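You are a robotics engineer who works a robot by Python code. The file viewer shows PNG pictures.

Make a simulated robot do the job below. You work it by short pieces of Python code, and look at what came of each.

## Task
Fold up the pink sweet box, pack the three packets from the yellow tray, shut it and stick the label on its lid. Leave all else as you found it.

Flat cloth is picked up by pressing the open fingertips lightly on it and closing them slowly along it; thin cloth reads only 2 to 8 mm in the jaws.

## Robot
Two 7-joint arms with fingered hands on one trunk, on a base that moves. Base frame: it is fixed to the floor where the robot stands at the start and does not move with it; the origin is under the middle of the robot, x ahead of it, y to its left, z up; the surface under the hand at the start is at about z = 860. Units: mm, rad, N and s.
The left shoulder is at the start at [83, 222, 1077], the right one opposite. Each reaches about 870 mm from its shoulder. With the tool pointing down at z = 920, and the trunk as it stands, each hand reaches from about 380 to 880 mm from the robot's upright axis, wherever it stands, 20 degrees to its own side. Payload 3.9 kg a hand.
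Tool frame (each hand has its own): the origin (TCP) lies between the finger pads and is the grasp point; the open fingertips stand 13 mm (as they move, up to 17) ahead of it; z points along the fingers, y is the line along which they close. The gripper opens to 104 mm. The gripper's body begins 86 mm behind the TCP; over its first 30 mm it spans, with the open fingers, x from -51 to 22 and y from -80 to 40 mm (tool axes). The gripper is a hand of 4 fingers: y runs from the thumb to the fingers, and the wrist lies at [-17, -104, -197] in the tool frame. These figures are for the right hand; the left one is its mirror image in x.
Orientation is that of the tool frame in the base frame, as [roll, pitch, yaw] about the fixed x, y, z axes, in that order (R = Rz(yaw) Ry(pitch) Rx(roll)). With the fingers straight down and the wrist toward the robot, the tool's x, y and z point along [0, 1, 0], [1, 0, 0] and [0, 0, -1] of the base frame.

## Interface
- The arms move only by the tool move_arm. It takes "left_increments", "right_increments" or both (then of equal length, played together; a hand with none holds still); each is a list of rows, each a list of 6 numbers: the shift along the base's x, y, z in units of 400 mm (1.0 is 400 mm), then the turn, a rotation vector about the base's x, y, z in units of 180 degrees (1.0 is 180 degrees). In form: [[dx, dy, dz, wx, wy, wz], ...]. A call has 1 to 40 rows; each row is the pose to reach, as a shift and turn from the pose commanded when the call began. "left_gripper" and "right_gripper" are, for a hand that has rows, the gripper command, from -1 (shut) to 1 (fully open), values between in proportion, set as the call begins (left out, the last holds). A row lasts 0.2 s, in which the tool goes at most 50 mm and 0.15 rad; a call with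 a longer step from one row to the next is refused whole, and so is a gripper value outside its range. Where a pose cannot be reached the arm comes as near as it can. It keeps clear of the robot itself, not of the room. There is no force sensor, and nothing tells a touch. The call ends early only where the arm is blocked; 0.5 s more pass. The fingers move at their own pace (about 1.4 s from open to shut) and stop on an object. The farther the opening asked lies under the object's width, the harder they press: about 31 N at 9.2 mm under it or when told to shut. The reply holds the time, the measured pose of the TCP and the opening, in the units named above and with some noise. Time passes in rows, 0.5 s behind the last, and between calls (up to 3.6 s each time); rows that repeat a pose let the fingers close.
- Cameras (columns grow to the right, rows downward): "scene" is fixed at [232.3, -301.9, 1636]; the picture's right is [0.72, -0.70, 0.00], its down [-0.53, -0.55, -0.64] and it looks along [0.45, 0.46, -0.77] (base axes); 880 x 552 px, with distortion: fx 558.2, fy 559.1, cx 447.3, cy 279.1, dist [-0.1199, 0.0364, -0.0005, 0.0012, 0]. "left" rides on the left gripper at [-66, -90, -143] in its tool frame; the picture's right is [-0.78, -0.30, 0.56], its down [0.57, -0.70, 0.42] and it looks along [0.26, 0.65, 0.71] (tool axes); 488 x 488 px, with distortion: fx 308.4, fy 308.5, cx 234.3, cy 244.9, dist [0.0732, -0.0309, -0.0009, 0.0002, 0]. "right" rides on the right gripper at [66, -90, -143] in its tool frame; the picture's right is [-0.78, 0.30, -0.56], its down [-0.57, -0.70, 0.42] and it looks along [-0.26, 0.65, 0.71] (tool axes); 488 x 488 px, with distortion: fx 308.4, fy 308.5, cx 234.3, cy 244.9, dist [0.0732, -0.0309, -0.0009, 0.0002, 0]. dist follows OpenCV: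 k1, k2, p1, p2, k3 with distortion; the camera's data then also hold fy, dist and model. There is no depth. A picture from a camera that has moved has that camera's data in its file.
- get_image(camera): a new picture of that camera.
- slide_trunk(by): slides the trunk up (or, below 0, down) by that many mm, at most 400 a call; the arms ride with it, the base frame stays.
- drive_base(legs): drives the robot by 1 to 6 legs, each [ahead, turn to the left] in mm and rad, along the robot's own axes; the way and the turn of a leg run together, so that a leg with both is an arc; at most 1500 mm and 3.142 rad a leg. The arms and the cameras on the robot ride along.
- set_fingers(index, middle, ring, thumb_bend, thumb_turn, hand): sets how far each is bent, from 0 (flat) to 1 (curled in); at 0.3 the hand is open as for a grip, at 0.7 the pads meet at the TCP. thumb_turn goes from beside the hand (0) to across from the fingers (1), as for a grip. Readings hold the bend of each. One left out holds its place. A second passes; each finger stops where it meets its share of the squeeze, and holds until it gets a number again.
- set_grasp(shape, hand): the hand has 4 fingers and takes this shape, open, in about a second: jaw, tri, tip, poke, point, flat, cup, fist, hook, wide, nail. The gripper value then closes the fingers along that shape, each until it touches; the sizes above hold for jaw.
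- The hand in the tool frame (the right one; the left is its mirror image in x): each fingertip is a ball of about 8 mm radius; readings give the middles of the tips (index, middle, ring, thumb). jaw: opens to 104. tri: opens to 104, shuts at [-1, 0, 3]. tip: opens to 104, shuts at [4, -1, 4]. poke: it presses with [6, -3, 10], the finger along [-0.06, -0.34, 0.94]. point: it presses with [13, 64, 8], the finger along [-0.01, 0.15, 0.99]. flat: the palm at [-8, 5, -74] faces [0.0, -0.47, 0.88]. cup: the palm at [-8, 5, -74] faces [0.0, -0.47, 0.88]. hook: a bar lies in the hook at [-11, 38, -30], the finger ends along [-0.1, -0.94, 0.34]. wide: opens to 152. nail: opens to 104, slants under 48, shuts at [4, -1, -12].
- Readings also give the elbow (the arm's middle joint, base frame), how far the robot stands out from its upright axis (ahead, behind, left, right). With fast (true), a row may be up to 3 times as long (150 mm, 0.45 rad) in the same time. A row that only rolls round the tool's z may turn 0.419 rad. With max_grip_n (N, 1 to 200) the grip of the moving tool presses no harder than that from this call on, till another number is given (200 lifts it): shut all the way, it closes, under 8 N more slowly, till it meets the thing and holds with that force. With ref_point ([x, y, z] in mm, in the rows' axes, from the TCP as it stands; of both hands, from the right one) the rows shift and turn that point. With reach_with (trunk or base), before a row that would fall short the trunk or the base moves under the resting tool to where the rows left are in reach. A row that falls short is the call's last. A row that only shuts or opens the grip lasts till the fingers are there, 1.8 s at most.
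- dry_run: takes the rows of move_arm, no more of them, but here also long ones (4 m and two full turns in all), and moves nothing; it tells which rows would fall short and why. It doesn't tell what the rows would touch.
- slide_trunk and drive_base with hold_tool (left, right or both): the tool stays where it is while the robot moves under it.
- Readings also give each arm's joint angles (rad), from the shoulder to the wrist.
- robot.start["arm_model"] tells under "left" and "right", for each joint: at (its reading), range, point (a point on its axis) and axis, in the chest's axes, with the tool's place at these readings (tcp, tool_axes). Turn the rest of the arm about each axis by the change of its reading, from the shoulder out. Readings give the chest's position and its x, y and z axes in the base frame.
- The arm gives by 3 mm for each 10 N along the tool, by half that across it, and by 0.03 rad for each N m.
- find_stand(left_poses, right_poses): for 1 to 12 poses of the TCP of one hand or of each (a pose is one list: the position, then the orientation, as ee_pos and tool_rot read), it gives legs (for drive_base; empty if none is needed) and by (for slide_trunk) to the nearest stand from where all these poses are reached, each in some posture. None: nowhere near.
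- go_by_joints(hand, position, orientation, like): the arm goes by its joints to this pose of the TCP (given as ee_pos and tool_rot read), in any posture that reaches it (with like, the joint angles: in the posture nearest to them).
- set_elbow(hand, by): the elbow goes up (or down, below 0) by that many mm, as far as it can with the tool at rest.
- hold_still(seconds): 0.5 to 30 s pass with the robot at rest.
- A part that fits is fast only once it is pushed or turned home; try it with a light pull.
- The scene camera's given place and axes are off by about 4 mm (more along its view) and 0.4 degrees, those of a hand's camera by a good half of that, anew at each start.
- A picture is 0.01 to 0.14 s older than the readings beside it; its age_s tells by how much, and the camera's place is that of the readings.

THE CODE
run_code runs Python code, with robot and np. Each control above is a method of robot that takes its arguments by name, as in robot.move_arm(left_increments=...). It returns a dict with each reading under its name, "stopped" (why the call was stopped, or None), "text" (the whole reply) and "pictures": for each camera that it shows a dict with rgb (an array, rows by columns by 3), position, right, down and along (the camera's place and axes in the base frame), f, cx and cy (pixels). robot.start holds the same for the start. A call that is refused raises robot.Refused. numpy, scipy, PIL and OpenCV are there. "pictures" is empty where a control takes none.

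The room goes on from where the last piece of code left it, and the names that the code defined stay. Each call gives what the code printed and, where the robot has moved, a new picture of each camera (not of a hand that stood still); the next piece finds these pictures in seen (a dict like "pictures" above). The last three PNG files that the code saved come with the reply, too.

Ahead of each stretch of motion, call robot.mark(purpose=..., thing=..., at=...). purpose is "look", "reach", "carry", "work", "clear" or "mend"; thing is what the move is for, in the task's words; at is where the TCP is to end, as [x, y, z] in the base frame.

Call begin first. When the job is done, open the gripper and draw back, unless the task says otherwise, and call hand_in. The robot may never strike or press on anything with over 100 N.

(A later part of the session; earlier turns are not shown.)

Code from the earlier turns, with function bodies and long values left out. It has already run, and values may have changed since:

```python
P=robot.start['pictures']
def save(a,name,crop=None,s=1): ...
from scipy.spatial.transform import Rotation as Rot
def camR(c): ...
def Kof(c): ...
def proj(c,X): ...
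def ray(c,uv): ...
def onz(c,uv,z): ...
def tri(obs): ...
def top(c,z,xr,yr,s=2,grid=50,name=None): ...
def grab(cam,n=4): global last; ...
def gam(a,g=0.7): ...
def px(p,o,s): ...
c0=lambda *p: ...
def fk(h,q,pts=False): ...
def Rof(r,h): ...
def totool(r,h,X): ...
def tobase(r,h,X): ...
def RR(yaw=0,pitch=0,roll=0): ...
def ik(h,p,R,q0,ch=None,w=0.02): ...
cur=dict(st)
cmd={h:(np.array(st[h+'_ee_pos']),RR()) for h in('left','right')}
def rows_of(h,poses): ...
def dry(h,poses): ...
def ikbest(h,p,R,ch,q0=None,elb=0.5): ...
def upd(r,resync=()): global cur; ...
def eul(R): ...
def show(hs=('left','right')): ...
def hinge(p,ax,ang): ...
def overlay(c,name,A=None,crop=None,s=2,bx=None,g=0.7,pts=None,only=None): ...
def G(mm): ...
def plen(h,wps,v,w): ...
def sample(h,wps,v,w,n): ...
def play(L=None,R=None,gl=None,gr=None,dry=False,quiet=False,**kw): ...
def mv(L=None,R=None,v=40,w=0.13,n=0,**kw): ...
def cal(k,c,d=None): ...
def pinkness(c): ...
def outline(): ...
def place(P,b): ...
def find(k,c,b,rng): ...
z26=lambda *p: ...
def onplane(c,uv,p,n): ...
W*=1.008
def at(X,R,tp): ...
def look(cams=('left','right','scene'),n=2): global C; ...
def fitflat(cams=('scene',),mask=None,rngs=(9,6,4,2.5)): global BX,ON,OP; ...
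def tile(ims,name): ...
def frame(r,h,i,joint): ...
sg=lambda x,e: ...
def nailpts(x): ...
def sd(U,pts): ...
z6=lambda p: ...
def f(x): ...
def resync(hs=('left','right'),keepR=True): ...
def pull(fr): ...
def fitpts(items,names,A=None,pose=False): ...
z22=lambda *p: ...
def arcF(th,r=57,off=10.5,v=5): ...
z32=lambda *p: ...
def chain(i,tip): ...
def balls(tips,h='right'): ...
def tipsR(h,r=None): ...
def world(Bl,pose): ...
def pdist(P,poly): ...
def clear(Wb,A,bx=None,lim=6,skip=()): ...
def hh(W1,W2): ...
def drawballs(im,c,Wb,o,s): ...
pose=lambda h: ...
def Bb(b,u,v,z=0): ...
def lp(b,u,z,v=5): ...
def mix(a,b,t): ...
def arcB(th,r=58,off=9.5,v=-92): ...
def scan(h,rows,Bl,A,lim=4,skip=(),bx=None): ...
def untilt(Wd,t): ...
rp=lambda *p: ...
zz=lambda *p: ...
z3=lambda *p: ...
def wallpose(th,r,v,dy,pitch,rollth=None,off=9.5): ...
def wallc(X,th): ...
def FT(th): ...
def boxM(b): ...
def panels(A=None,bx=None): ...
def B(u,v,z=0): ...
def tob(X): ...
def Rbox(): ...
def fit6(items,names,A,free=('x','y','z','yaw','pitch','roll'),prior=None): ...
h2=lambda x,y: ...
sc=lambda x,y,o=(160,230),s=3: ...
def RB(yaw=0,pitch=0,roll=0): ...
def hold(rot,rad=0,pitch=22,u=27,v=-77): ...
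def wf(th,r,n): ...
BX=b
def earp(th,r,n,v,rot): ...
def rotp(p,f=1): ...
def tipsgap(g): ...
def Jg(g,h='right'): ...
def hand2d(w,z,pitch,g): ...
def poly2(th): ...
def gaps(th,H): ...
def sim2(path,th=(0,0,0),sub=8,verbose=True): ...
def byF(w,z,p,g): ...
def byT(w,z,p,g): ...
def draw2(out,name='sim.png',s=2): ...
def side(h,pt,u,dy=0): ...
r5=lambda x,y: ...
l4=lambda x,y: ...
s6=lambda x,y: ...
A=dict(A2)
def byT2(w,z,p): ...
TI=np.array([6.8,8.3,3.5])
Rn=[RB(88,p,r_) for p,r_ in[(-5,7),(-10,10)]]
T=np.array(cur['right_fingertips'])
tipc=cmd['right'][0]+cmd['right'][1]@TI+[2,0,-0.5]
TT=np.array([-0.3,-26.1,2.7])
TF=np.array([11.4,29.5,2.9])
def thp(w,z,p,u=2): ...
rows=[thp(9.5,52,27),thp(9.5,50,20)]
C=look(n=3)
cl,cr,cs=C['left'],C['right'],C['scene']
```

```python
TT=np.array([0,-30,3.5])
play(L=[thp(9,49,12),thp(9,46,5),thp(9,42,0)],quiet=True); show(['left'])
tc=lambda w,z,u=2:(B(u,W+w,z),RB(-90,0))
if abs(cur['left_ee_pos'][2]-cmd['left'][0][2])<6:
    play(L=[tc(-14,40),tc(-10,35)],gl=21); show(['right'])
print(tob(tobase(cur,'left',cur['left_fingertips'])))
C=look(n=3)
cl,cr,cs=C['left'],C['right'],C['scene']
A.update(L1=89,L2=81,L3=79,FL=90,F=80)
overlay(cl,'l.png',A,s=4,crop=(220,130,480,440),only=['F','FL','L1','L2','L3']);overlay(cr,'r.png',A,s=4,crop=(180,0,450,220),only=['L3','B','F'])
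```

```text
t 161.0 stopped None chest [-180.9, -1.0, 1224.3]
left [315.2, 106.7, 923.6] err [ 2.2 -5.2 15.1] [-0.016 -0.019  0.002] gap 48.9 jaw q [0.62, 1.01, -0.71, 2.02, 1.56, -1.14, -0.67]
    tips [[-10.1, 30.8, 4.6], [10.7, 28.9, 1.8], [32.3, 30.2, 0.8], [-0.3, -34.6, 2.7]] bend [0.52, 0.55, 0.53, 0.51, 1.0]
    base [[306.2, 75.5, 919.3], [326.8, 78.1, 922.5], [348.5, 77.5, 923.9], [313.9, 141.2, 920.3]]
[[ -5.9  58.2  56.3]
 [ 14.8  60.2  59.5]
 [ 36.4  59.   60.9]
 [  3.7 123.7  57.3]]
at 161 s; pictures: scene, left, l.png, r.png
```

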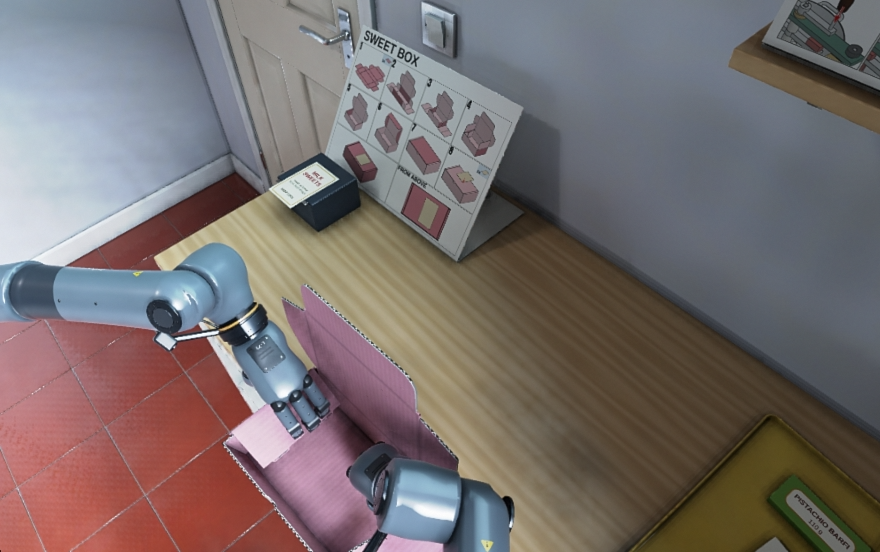

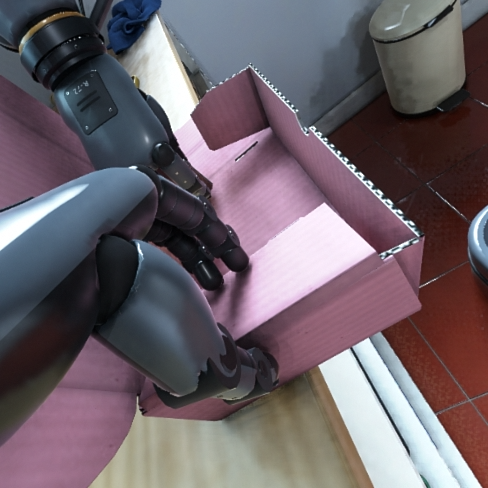

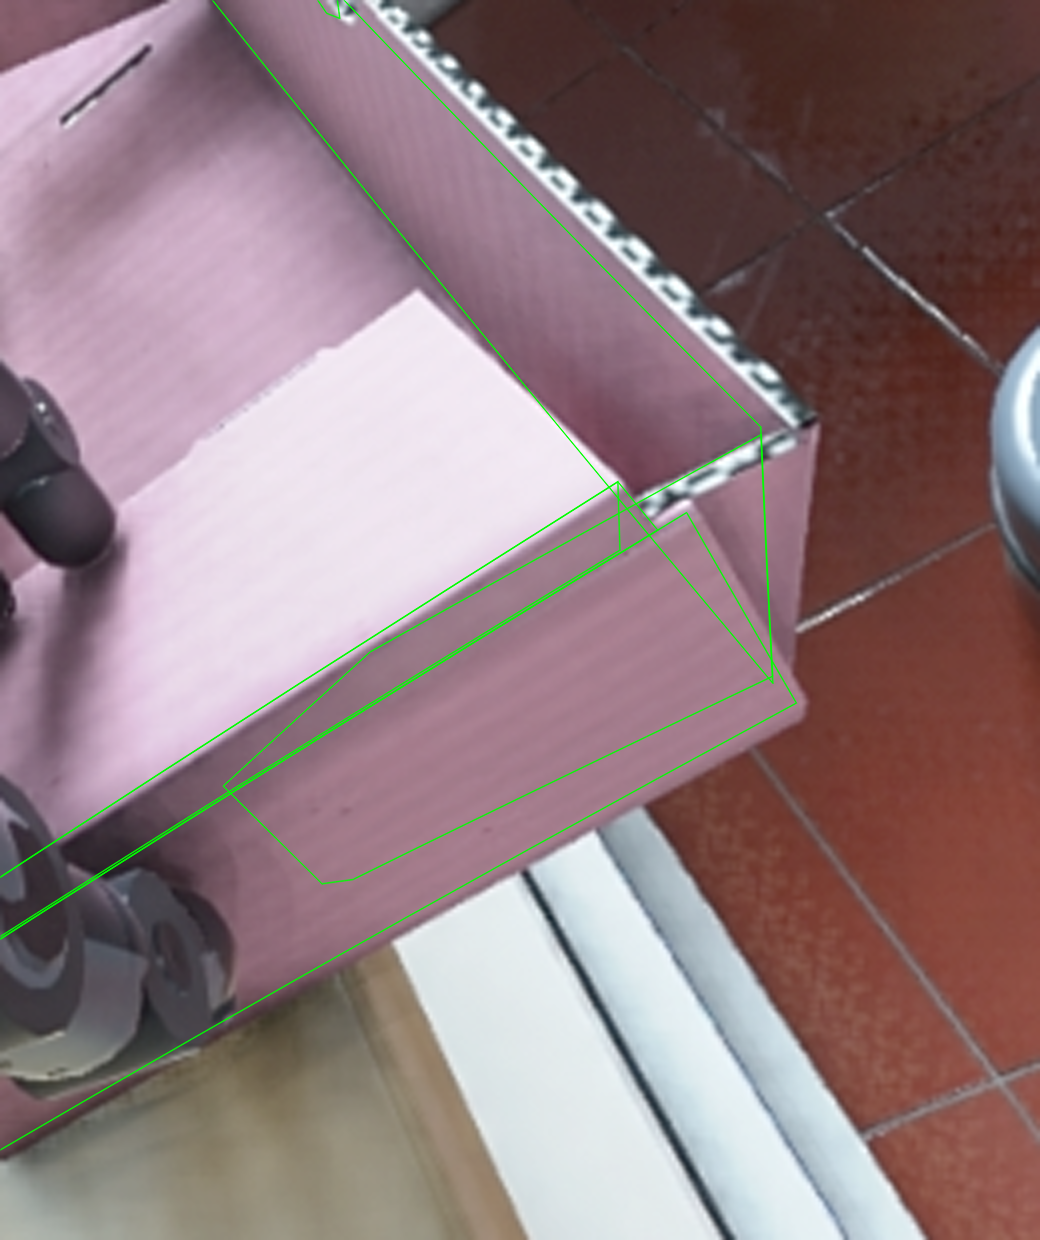

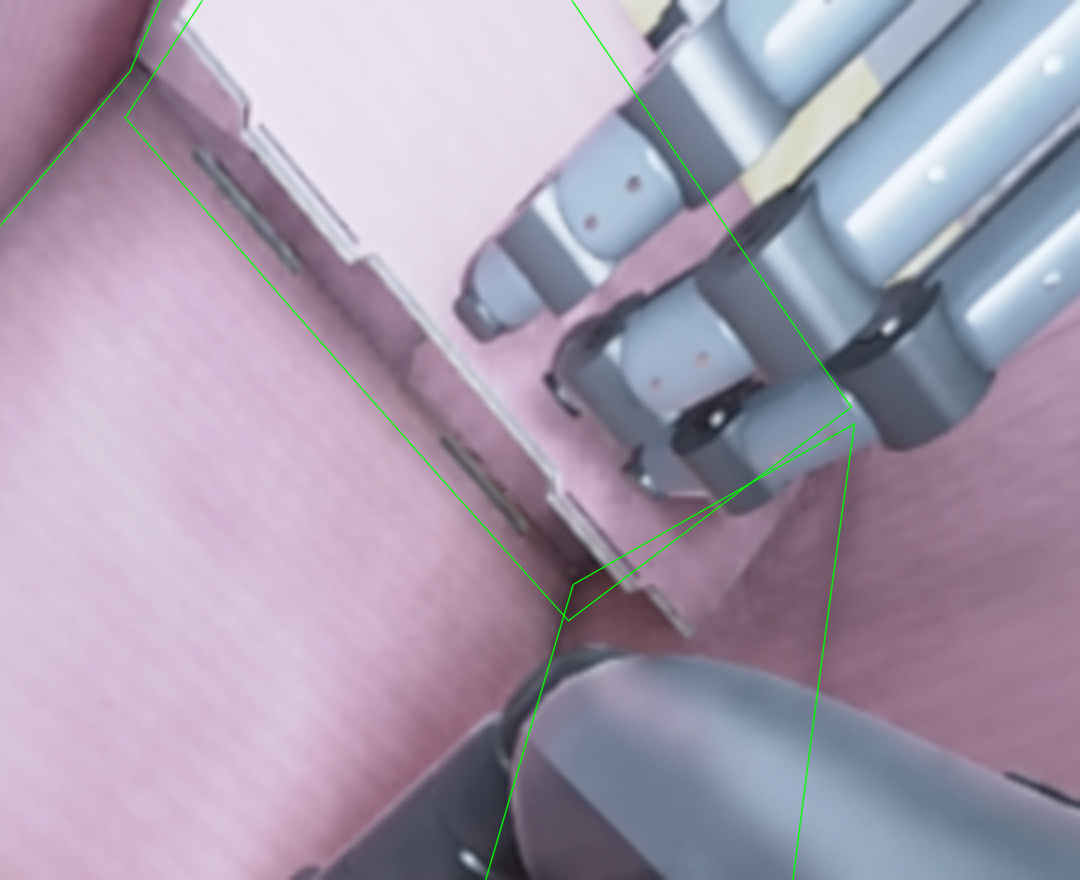

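```python
show(['right'])
C=look(n=6)
cl,cr,cs=C['left'],C['right'],C['scene']
r4=lambda x,y:np.array([x+.5,y+.5])/4-.5+[180,0]
l4=lambda x,y:np.array([x+.5,y+.5])/4-.5+[220,130]
it=[(cr,'L3',1,r4(176,18)),(cr,'L3',2,r4(692,634)),(cr,'BL',1,r4(410,376)),(cr,'slotcL-1',1,r4(196,152)),(cr,'slotcL-1',0,r4(298,268)),(cr,'slotcL1',0,r4(443,438)),(cr,'slotcL1',1,r4(524,532)),
(cl,'L3',1,l4(418,289)),(cl,'L3',0,l4(625,490)),(cl,'L1',1,l4(689,507)),(cl,'L1',0,l4(802,706)),(cl,'F',2,l4(810,420)),(cl,'slotcR-1',1,l4(149,47)),(cl,'slotcR-1',0,l4(63,122)),(cl,'L1',3,np.array([220,419.])),(cl,'L1',2,np.array([141,413.])),
(cs,'L3',1,np.array([265,466.])),(cs,'F',2,np.array([223.5,442.5])),(cr,'slotcR1',0,np.array([202,328.])),(cr,'B',3,np.array([361.,378]))]
A2,b2=fit6(it,['F','B','L1','L2','L3'],dict(A,L2=55,L3=55,F=75))
overlay(cl,'l.png',None,s=10,crop=(345,205,445,320),g=.8);overlay(cr,'r.png',None,s=8,crop=(330,50,440,170));overlay(cl,'l2.png',None,s=10,crop=(110,360,220,440),g=.5)
```

```text
t 161.0 stopped None chest [-180.9, -1.0, 1224.3]
right [344.7, -76.7, 877.2] err [ 4.7 -1.4  9.3] [ 0.019 -0.02  -0.006] gap 0.0 jaw q [0.93, 0.95, -1.13, 1.55, -1.52, 0.94, 2.19]
    tips [[7.0, 7.0, 3.7], [-10.9, 3.6, 2.9], [-29.1, -1.5, -0.7], [1.3, -8.2, 3.1]] bend [0.7, 0.71, 0.72, 0.7, 1.0]
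    base [[338.5, -70.1, 871.7], [356.0, -73.8, 875.2], [373.4, -78.8, 881.7], [343.4, -85.2, 875.1]]
{'F': 76.7, 'B': 88.8, 'L1': 90.0, 'L2': 32.2, 'L3': 83.6} {'x': 313.4, 'y': 18.2, 'z': 863.6, 'yaw': 1.6, 'pitch': -0.1, 'roll': -0.2} res [1.  1.  1.5 2.3 3.3 1.6 1.4 1.7 2.3 0.7 0.2 1.8 0.8 0.6 1.2 0.6 2.4 1.1
 8.  6.1]
at 161 s; pictures: l.png, r.png, l2.png
```

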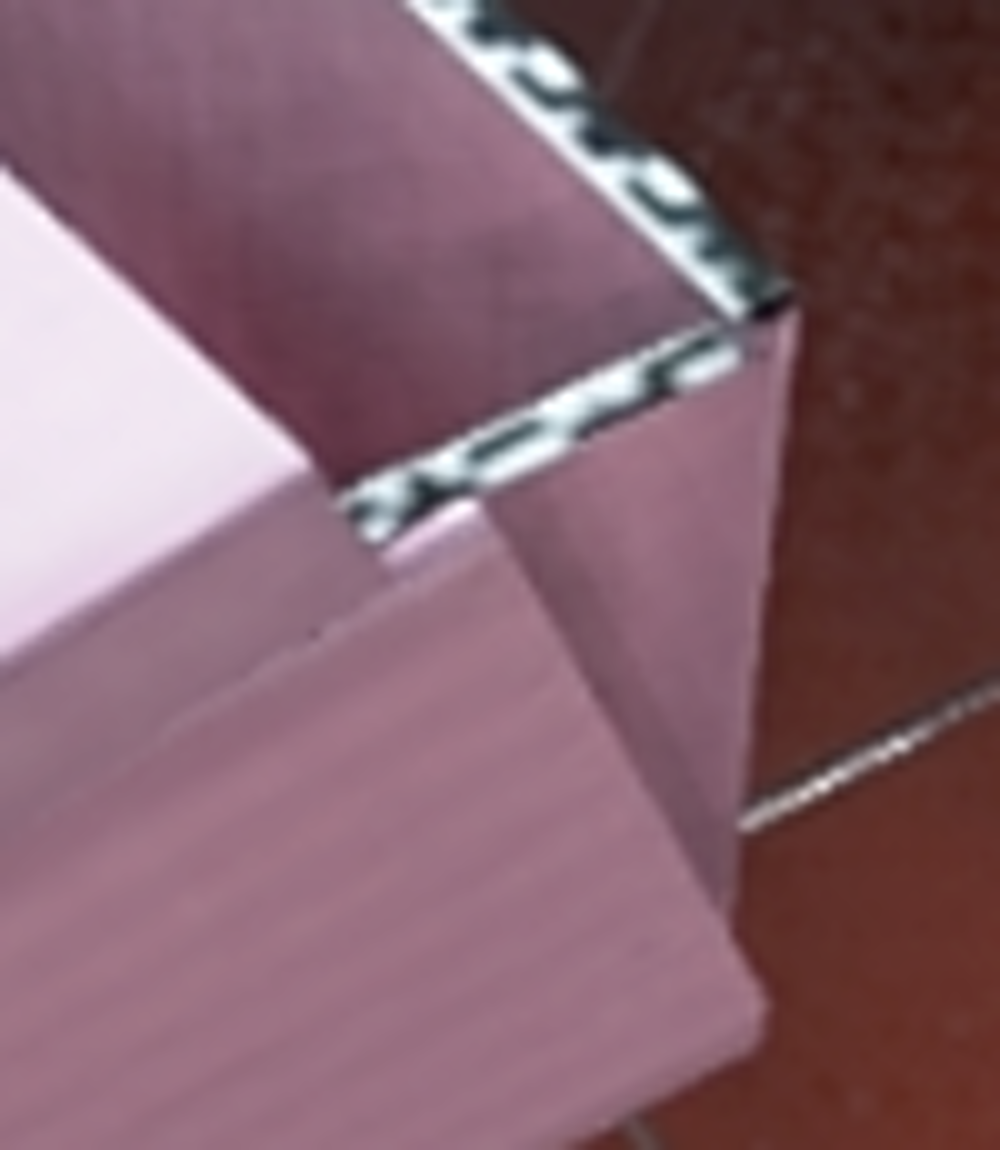

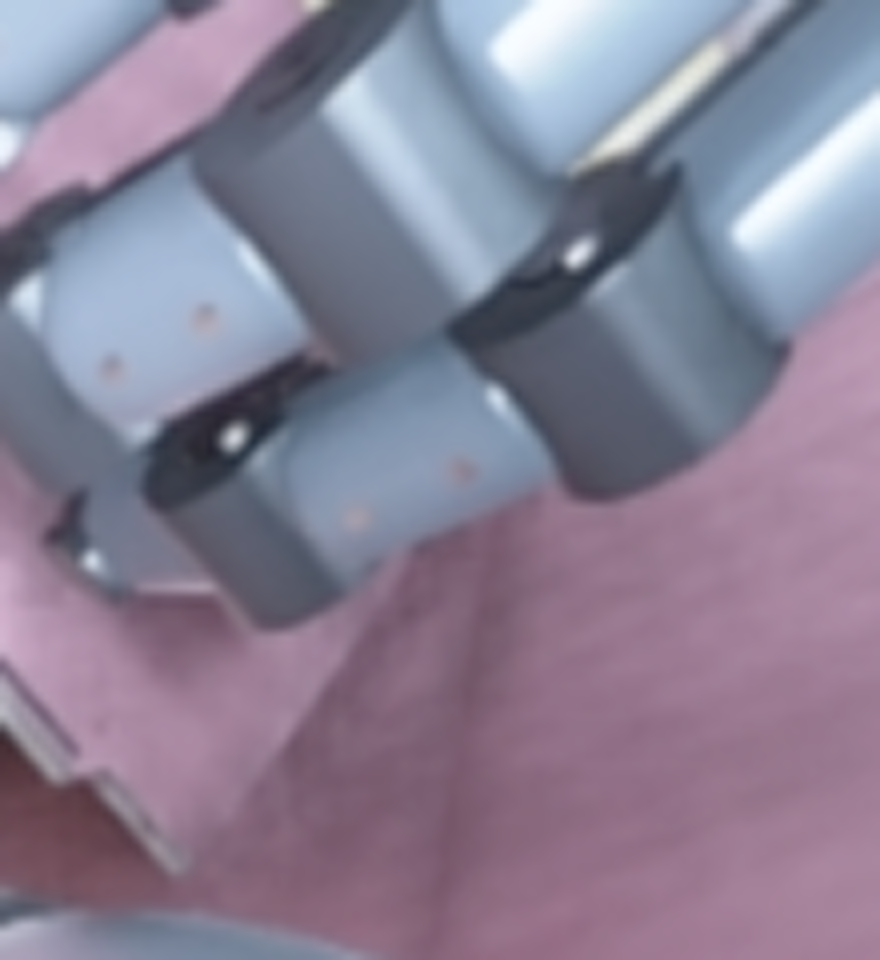

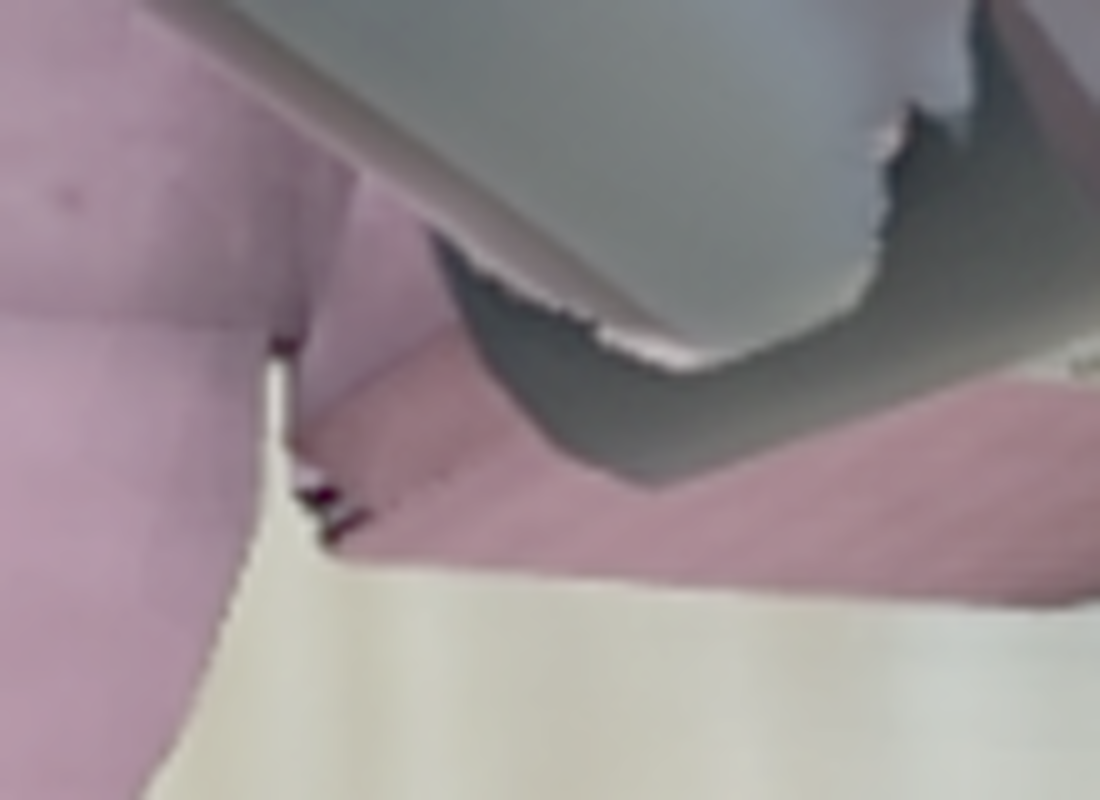

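```python
C=look(['scene','left','right'],4)
save(gam(C['scene']['rgb']) if False else C['scene']['rgb'],'s.png',s=1.5)
save(C['left']['rgb'],'l.png',s=2)
save(C['right']['rgb'],'r.png',s=2)
```

```text
at 161 s; pictures: s.png, l.png, r.png
```

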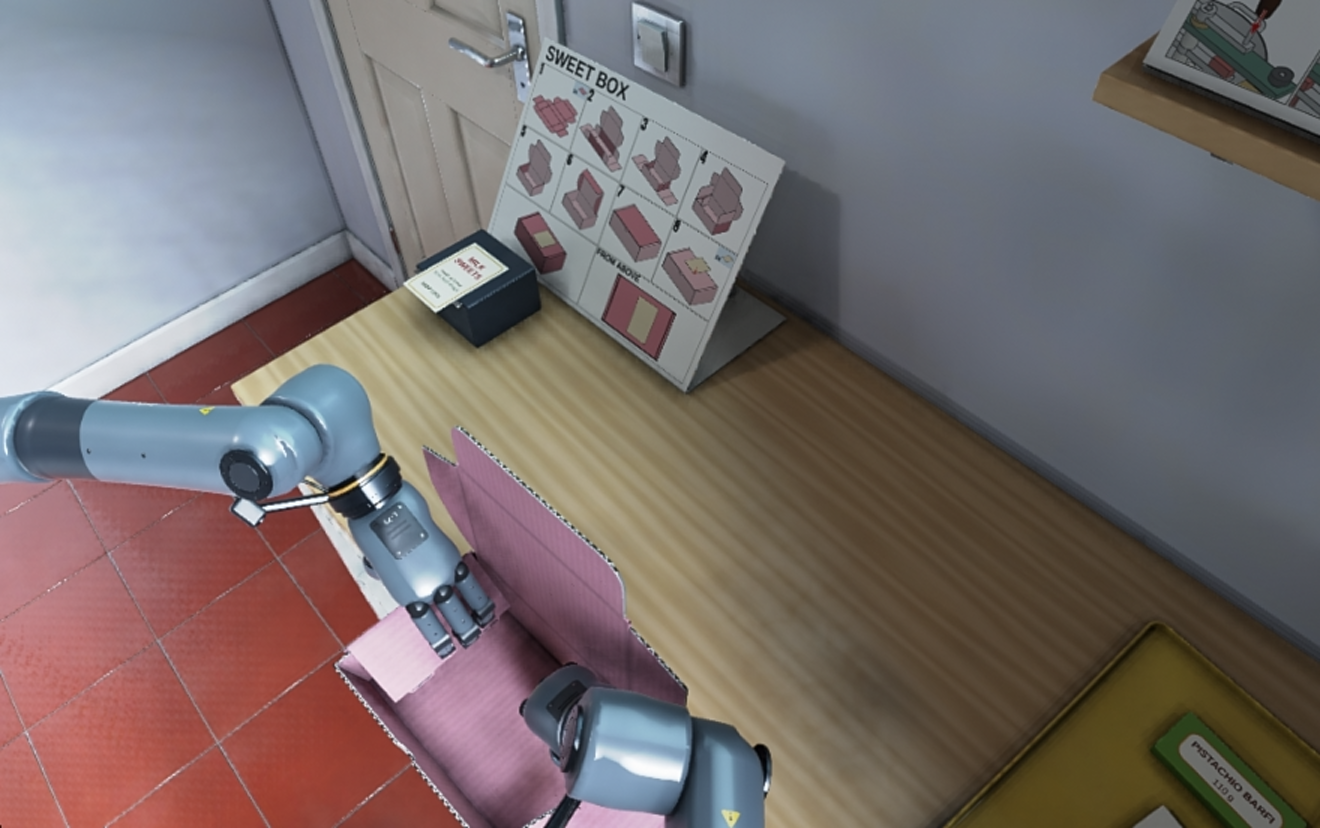

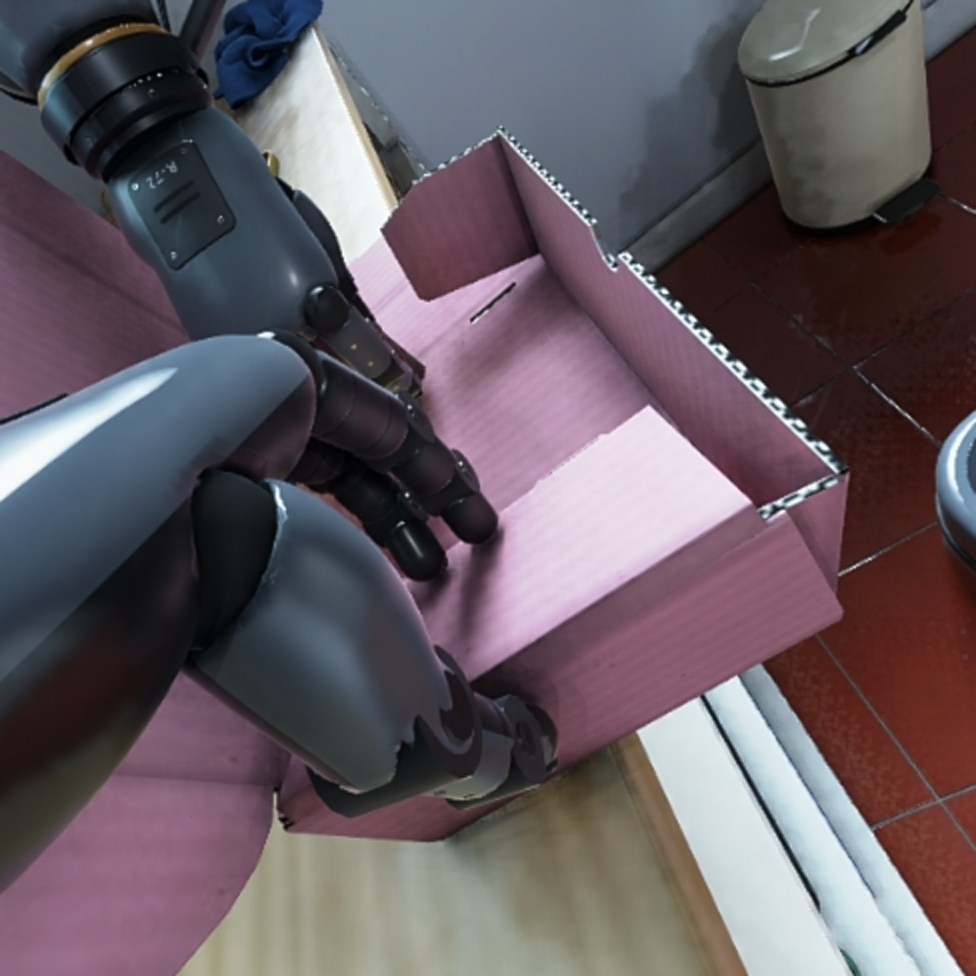

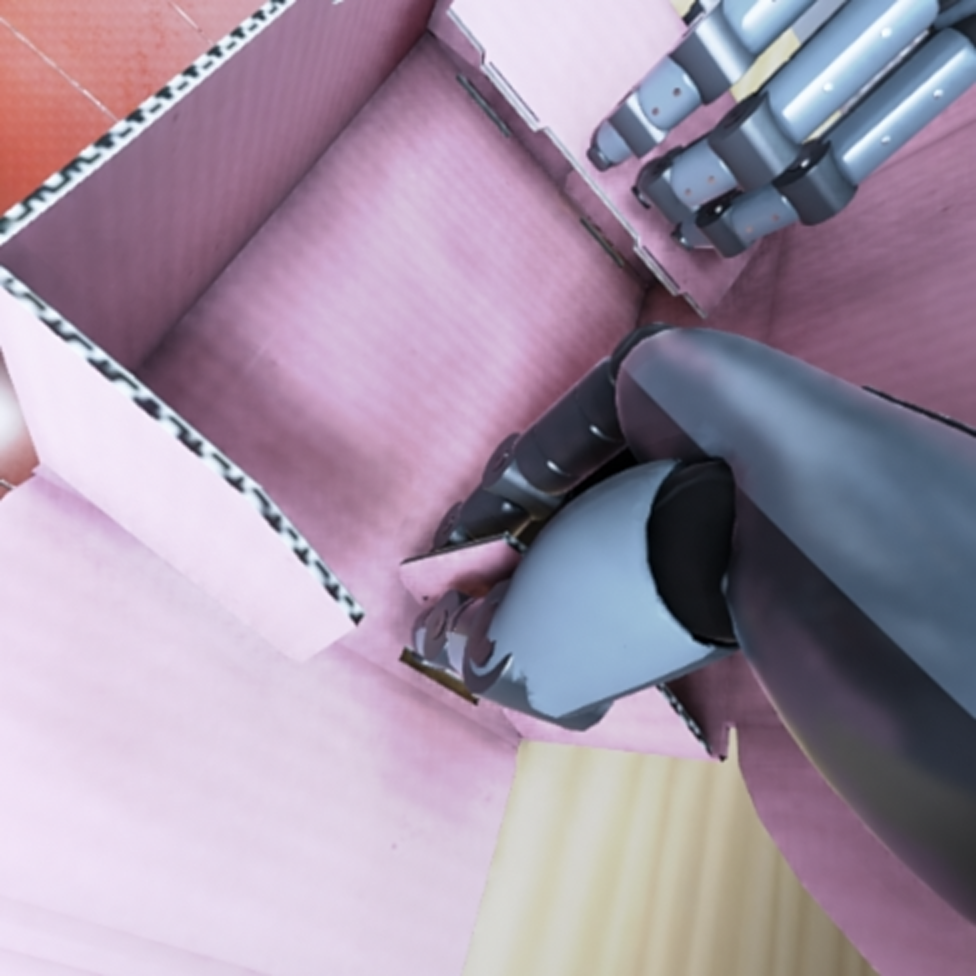

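```python
print(W,TT)
TS=np.array([0,-9,3.])
def ths(w,z,p,u=10): return at(B(u,W+w,z),RB(-90,p),TS)
fin=ths(10,74,45)
print(tob(fin[0]))
wps=[thp(10,58,2,3),thp(18,58,22,7),fin]
mv(L=wps,dry=True)
mv(L=wps+[ths(9,55,45)],dry=True)
```

```text
115.416 [  0.  -30.    3.5]
[[ 10.  121.2  82.5]]
every row is in reach
every row is in reach
at 161 s; pictures: scene
```

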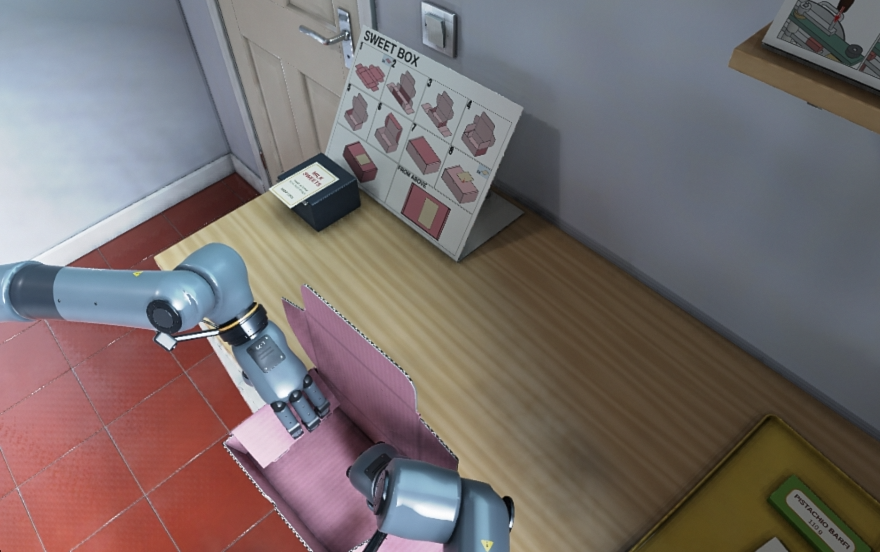

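```python
robot.mark(purpose='mend',thing='pink sweet box (left inner wall, stuck on the front ear)',at=[float(x) for x in ths(9,66,45)[0]])
mv(L=wps,v=25,w=0.12)
play(L=[ths(10,74,45)]*2+[ths(9.5,73,45),ths(9,72,45)],gl=0)
C=look()
A1=dict(A,F=76.7,B=88.8,L1=90,L2=45,L3=42)
tile([overlay(C['left'],None,A1,s=2,only=['F','FL','L1','L2','L3']),overlay(C['right'],None,A1,s=2,only=['F','FL','L1','L2','L3','B'])],'a.png')
print(list(panels(A1).keys()))
```

```text
t 162.9 stopped None chest [-178.1, -1.0, 1221.7]
left [320.4, 138.3, 944.7] err [ 0.2 -0.6 -0.8] [ 0.009  0.002 -0.002] gap 45.4 jaw q [0.27, 0.87, -0.27, 1.69, 2.28, -1.23, -1.38]
    tips [[-9.4, 29.4, 4.6], [10.4, 29.8, 3.1], [32.3, 30.2, 0.8], [-0.3, -30.7, 3.4]] bend [0.53, 0.54, 0.53, 0.51, 1.0]
    base [[311.7, 113.9, 962.0], [331.5, 115.2, 963.4], [353.3, 117.1, 965.2], [319.5, 157.8, 920.8]]
t 164.2 stopped None chest [-178.2, -1.1, 1221.7]
left [320.0, 137.8, 944.4] err [-0.2 -0.1  0.9] [ 0.01   0.003 -0.002] gap 29.5 jaw q [0.28, 0.87, -0.27, 1.69, 2.28, -1.23, -1.38]
    tips [[-7.3, 15.7, 3.9], [10.0, 16.7, 4.1], [30.4, 11.3, 0.7], [-0.1, -32.3, 3.4]] bend [0.64, 0.63, 0.67, 0.56, 1.0]
    base [[313.1, 123.7, 952.6], [330.4, 123.3, 953.1], [350.6, 130.1, 951.7], [319.2, 158.5, 919.4]]
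['base', 'F', 'B', 'lid', 'tuck', 'FL', 'BL', 'L1', 'L2', 'L3', 'DL', 'slotL1', 'slotL-1', 'FR', 'BR', 'R1', 'R2', 'R3', 'DR', 'slotR1', 'slotR-1', 'slotcL1', 'slotcL-1', 'slotcR1', 'slotcR-1']
at 165 s; pictures: scene, left, a.png
```

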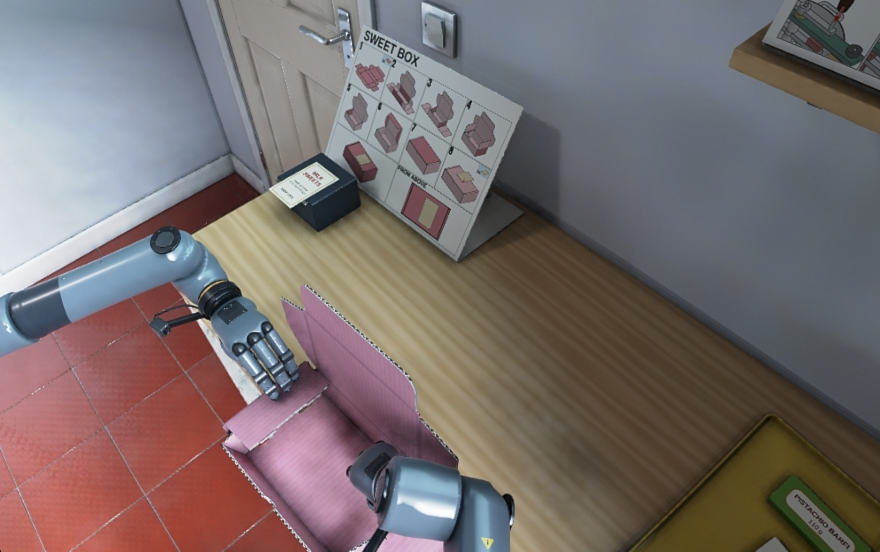

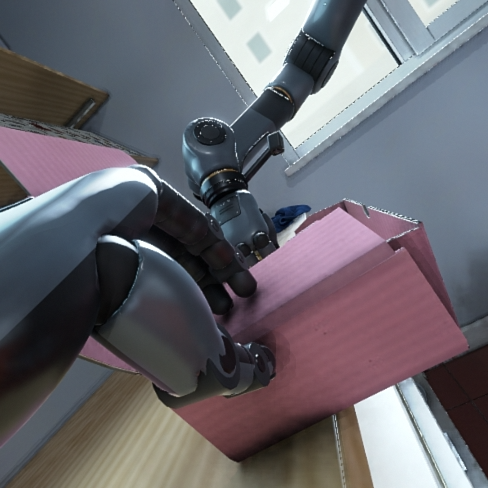

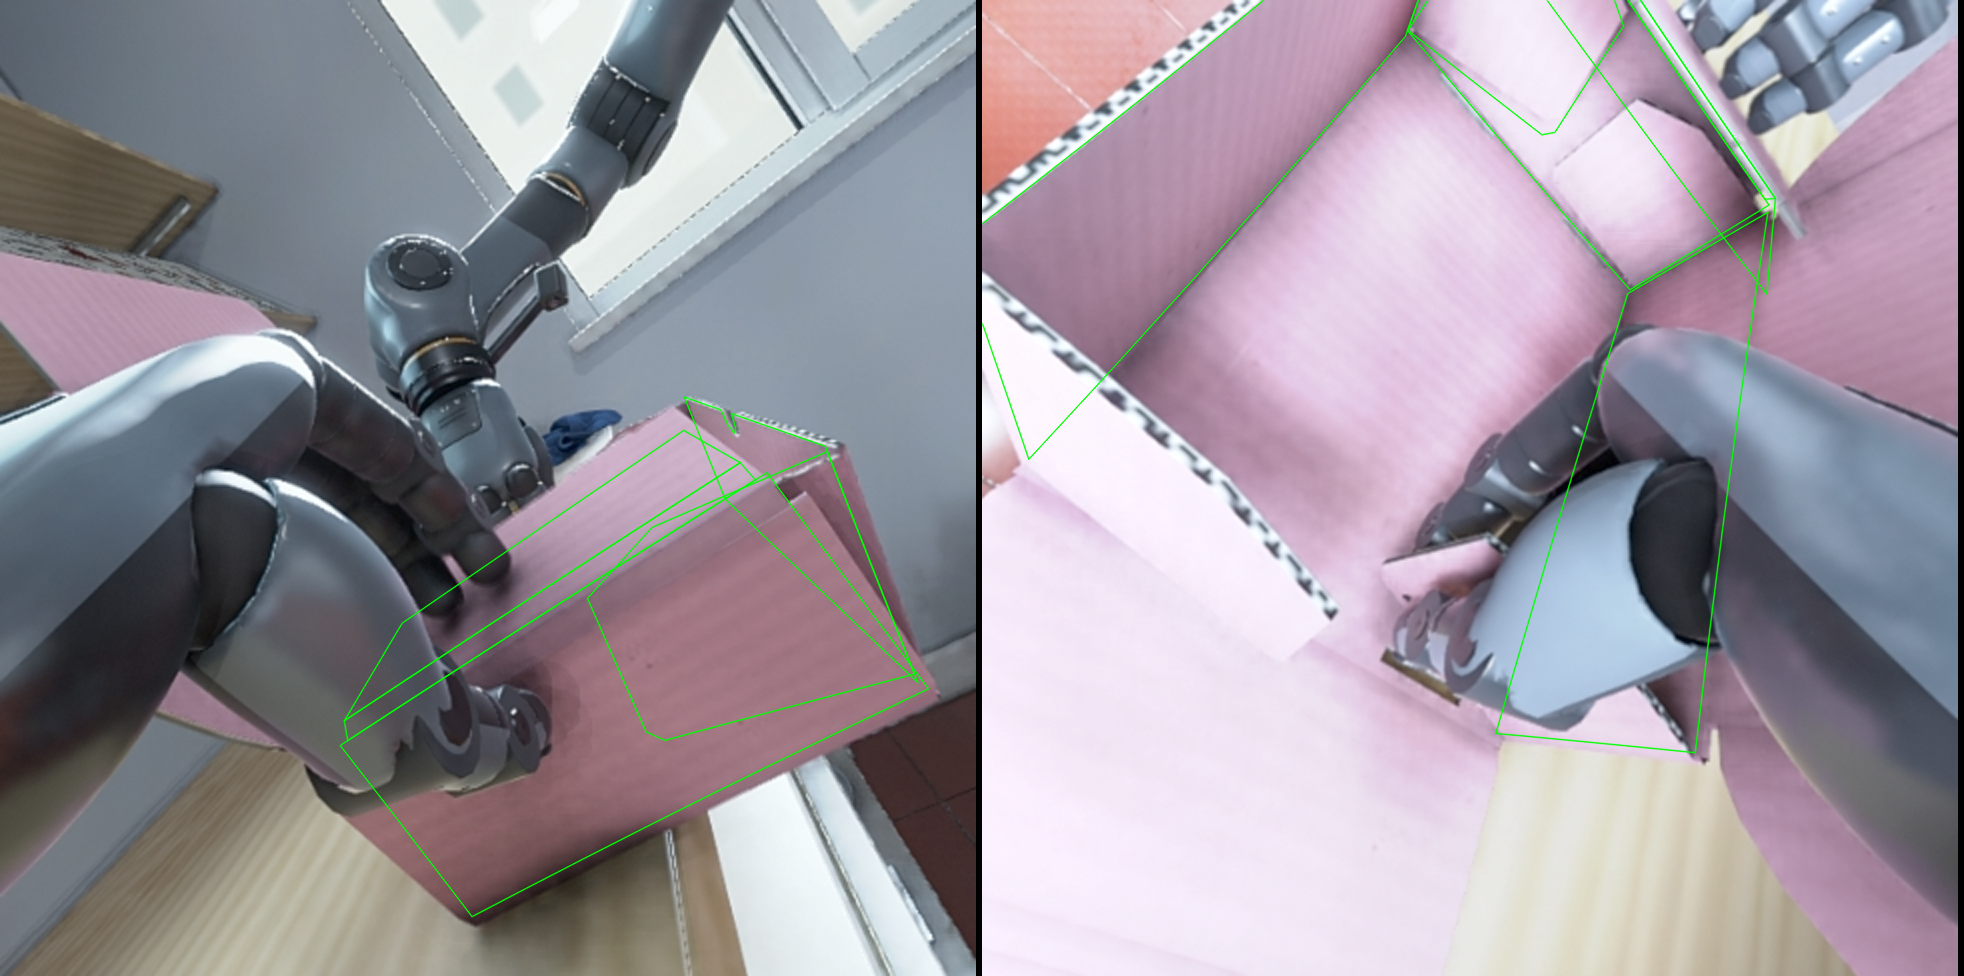

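```python
C=look(n=4); upd(last); show()
save(gam(C['left']['rgb'],0.7),'l.png',crop=(200,170,488,480),s=4)
save(gam(C['scene']['rgb'],0.7),'s.png',crop=(200,290,380,480),s=6)
P=panels(A1)
for k in ['F','FL','BL','L1','L2','L3']: print(k,tob(P[k]).tolist())
```

```text
Traceback (most recent call last):
  File "code116", line 1, in <module>
    C=look(n=4); upd(last); show()
                            ~~~~^^
  File "code9", line 10, in show
    print('t',r['t'],'stopped',r['stopped'],'chest',r['chest position'])
              ~^^^^^
KeyError: 't'
at 165 s; pictures: none, as the robot has not moved
```

```python
upd(robot.hold_still(seconds=0.5)); show()
C=look(n=4)
save(gam(C['left']['rgb'],0.7),'l.png',crop=(200,170,488,480),s=4)
save(gam(C['scene']['rgb'],0.7),'s.png',crop=(200,290,380,480),s=6)
P=panels(A1)
for k in ['F','FL','BL','L1','L2','L3']: print(k,tob(P[k]).tolist())
```

```text
t 165.2 stopped None chest [-178.1, -1.0, 1221.7]
left [321.2, 138.5, 942.4] err [ 1.   0.6 -1.1] [ 0.011  0.003 -0.001] gap 18.9 jaw q [0.28, 0.87, -0.27, 1.69, 2.28, -1.23, -1.38]
    tips [[-7.6, 7.1, 2.8], [10.7, 11.2, 3.7], [30.2, 6.1, -0.3], [-0.7, -25.6, 2.3]] bend [0.71, 0.67, 0.71, 0.6, 1.0]
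    base [[313.8, 131.3, 945.4], [332.2, 128.2, 947.6], [351.5, 135.2, 946.8], [320.0, 155.2, 922.9]]
right [345.2, -76.1, 877.1] err [ 5.2 -0.8  9.2] [ 0.015 -0.017 -0.002] gap 0.0 jaw q [0.93, 0.95, -1.13, 1.56, -1.52, 0.94, 2.19]
    tips [[6.8, 7.5, 3.0], [-10.9, 3.6, 2.9], [-28.7, -2.0, -1.1], [1.3, -8.2, 3.1]] bend [0.7, 0.71, 0.73, 0.7, 1.0]
    base [[339.1, -69.0, 872.3], [356.5, -73.2, 875.1], [373.5, -78.5, 881.9], [344.0, -84.6, 875.0]]
F [[-73.7, -111.6, 0.0], [-73.7, 111.6, 0.0], [-89.2, 111.6, 65.7], [-89.2, 10.0, 65.7], [-87.6, 7.0, 58.9], [-86.9, -0.0, 56.0], [-87.6, -7.0, 58.9], [-89.2, -10.0, 65.7], [-89.2, -111.6, 65.7]]
FL [[-74.3, 111.6, 2.4], [-10.0, 111.6, 17.6], [-7.1, 111.6, 22.4], [-17.1, 111.6, 64.8], [-43.4, 111.6, 71.9], [-88.9, 111.6, 64.2]]
BL [[73.8, 111.6, 2.5], [7.8, 111.6, 3.9], [3.9, 111.6, 8.0], [4.8, 111.6, 51.5], [29.0, 111.6, 63.9], [75.1, 111.6, 66.0]]
L1 [[-74.4, 115.4, 0.0], [-74.4, 115.4, 69.0], [74.4, 115.4, 69.0], [74.4, 115.4, 0.0]]
L2 [[-71.2, 115.4, 69.0], [-71.2, 110.8, 73.6], [71.2, 110.8, 73.6], [71.2, 115.4, 69.0]]
L3 [[-71.2, 110.8, 73.6], [-68.7, 44.4, 77.1], [68.7, 44.4, 77.1], [71.2, 110.8, 73.6]]
at 166 s; pictures: scene, left, l.png, s.png
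```

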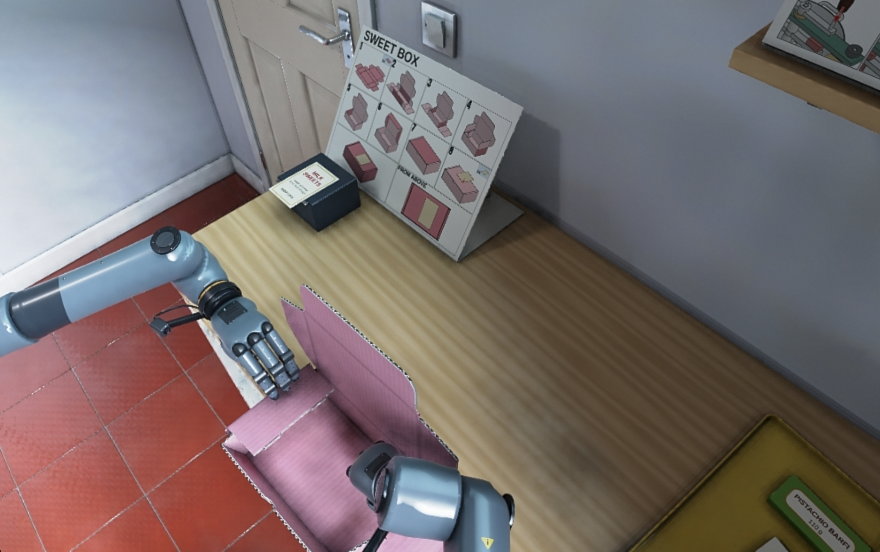

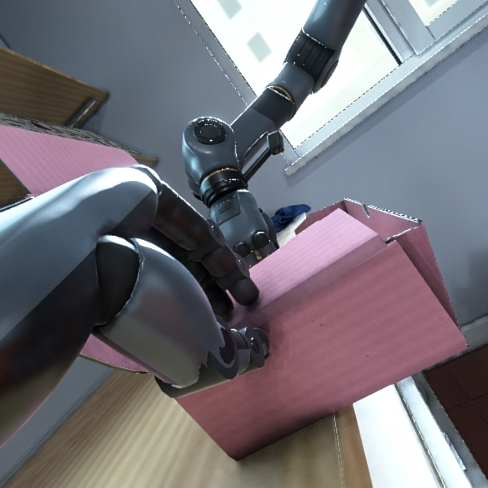

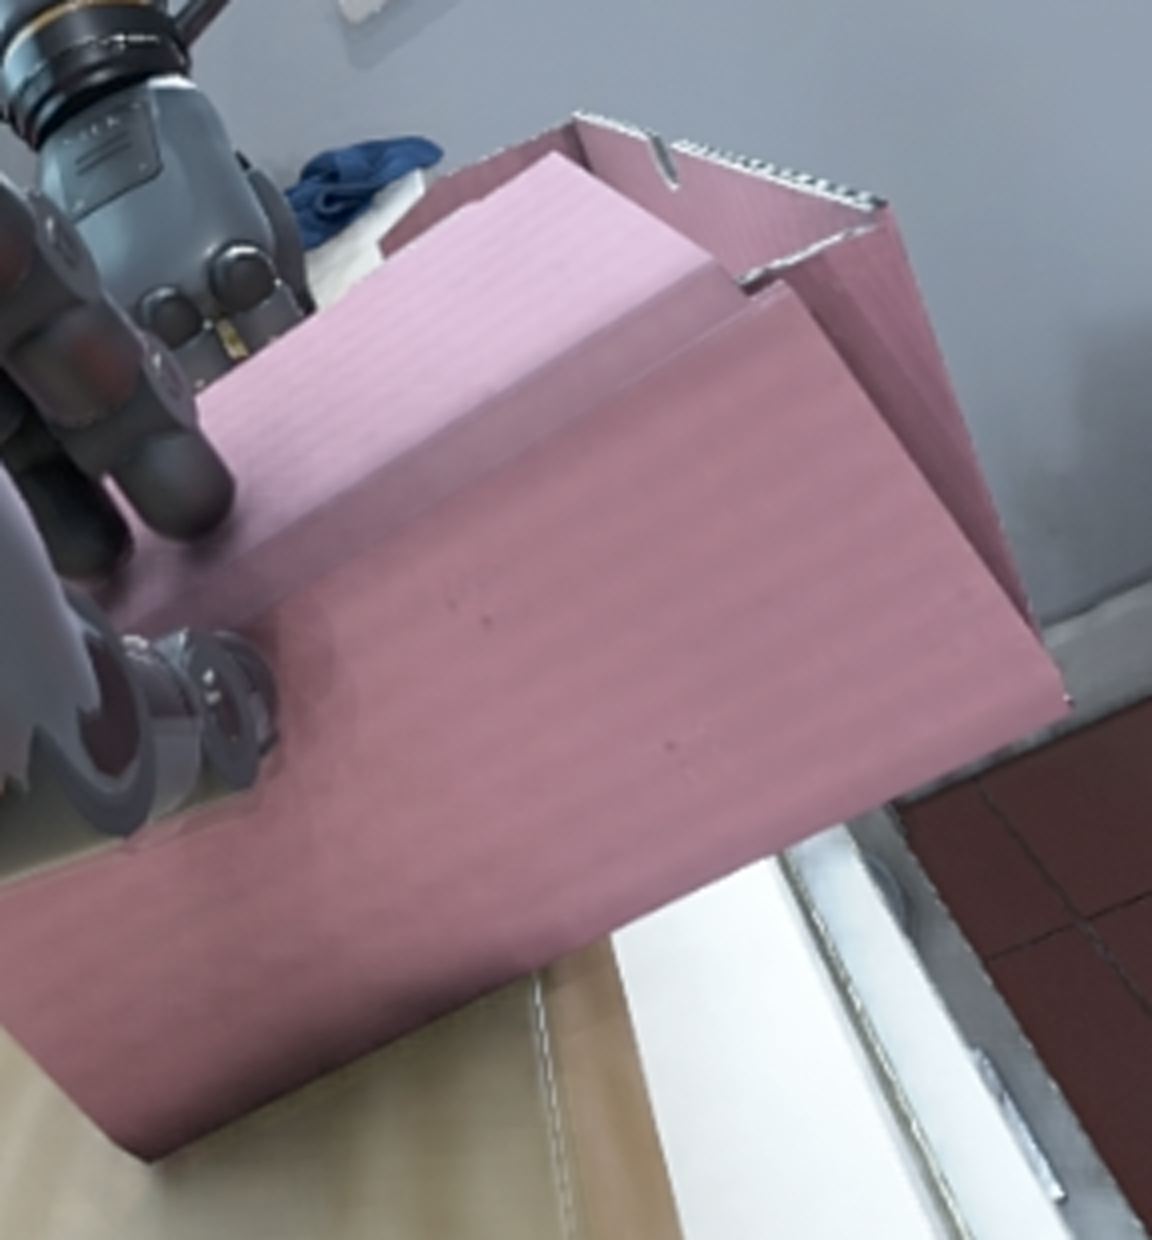

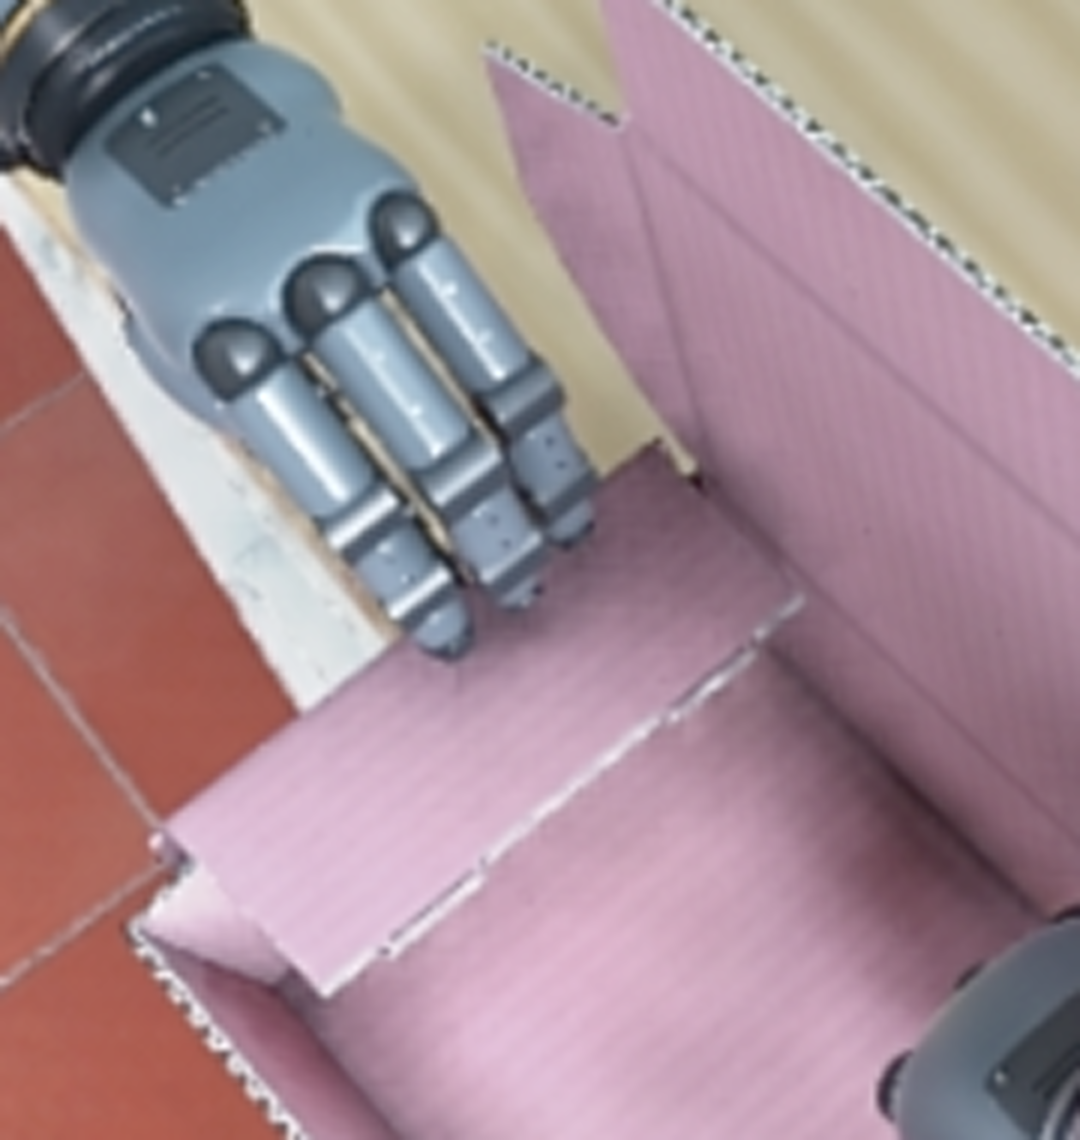

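```python
upd(robot.hold_still(seconds=1.5)); show(['left'])
C=look(n=4)
save(gam(C['left']['rgb'],0.7),'l.png',crop=(200,170,488,480),s=4)
save(gam(C['right']['rgb'],0.9),'r.png',crop=(150,0,488,250),s=3)
```

```text
t 167.0 stopped None chest [-178.4, -1.1, 1221.7]
left [320.2, 137.9, 944.5] err [-0. -0.  1.] [ 0.009  0.002 -0.003] gap 7.7 jaw q [0.28, 0.87, -0.27, 1.69, 2.28, -1.23, -1.38]
    tips [[-6.4, 1.9, 2.9], [11.4, 6.1, 3.6], [30.2, 6.1, -0.3], [-0.1, -19.5, 1.6]] bend [0.71, 0.7, 0.71, 0.6, 1.0]
    base [[313.9, 134.3, 943.8], [331.8, 131.3, 946.2], [350.5, 134.6, 948.9], [319.7, 150.7, 929.7]]
at 167 s; pictures: scene, left, l.png, r.png
```

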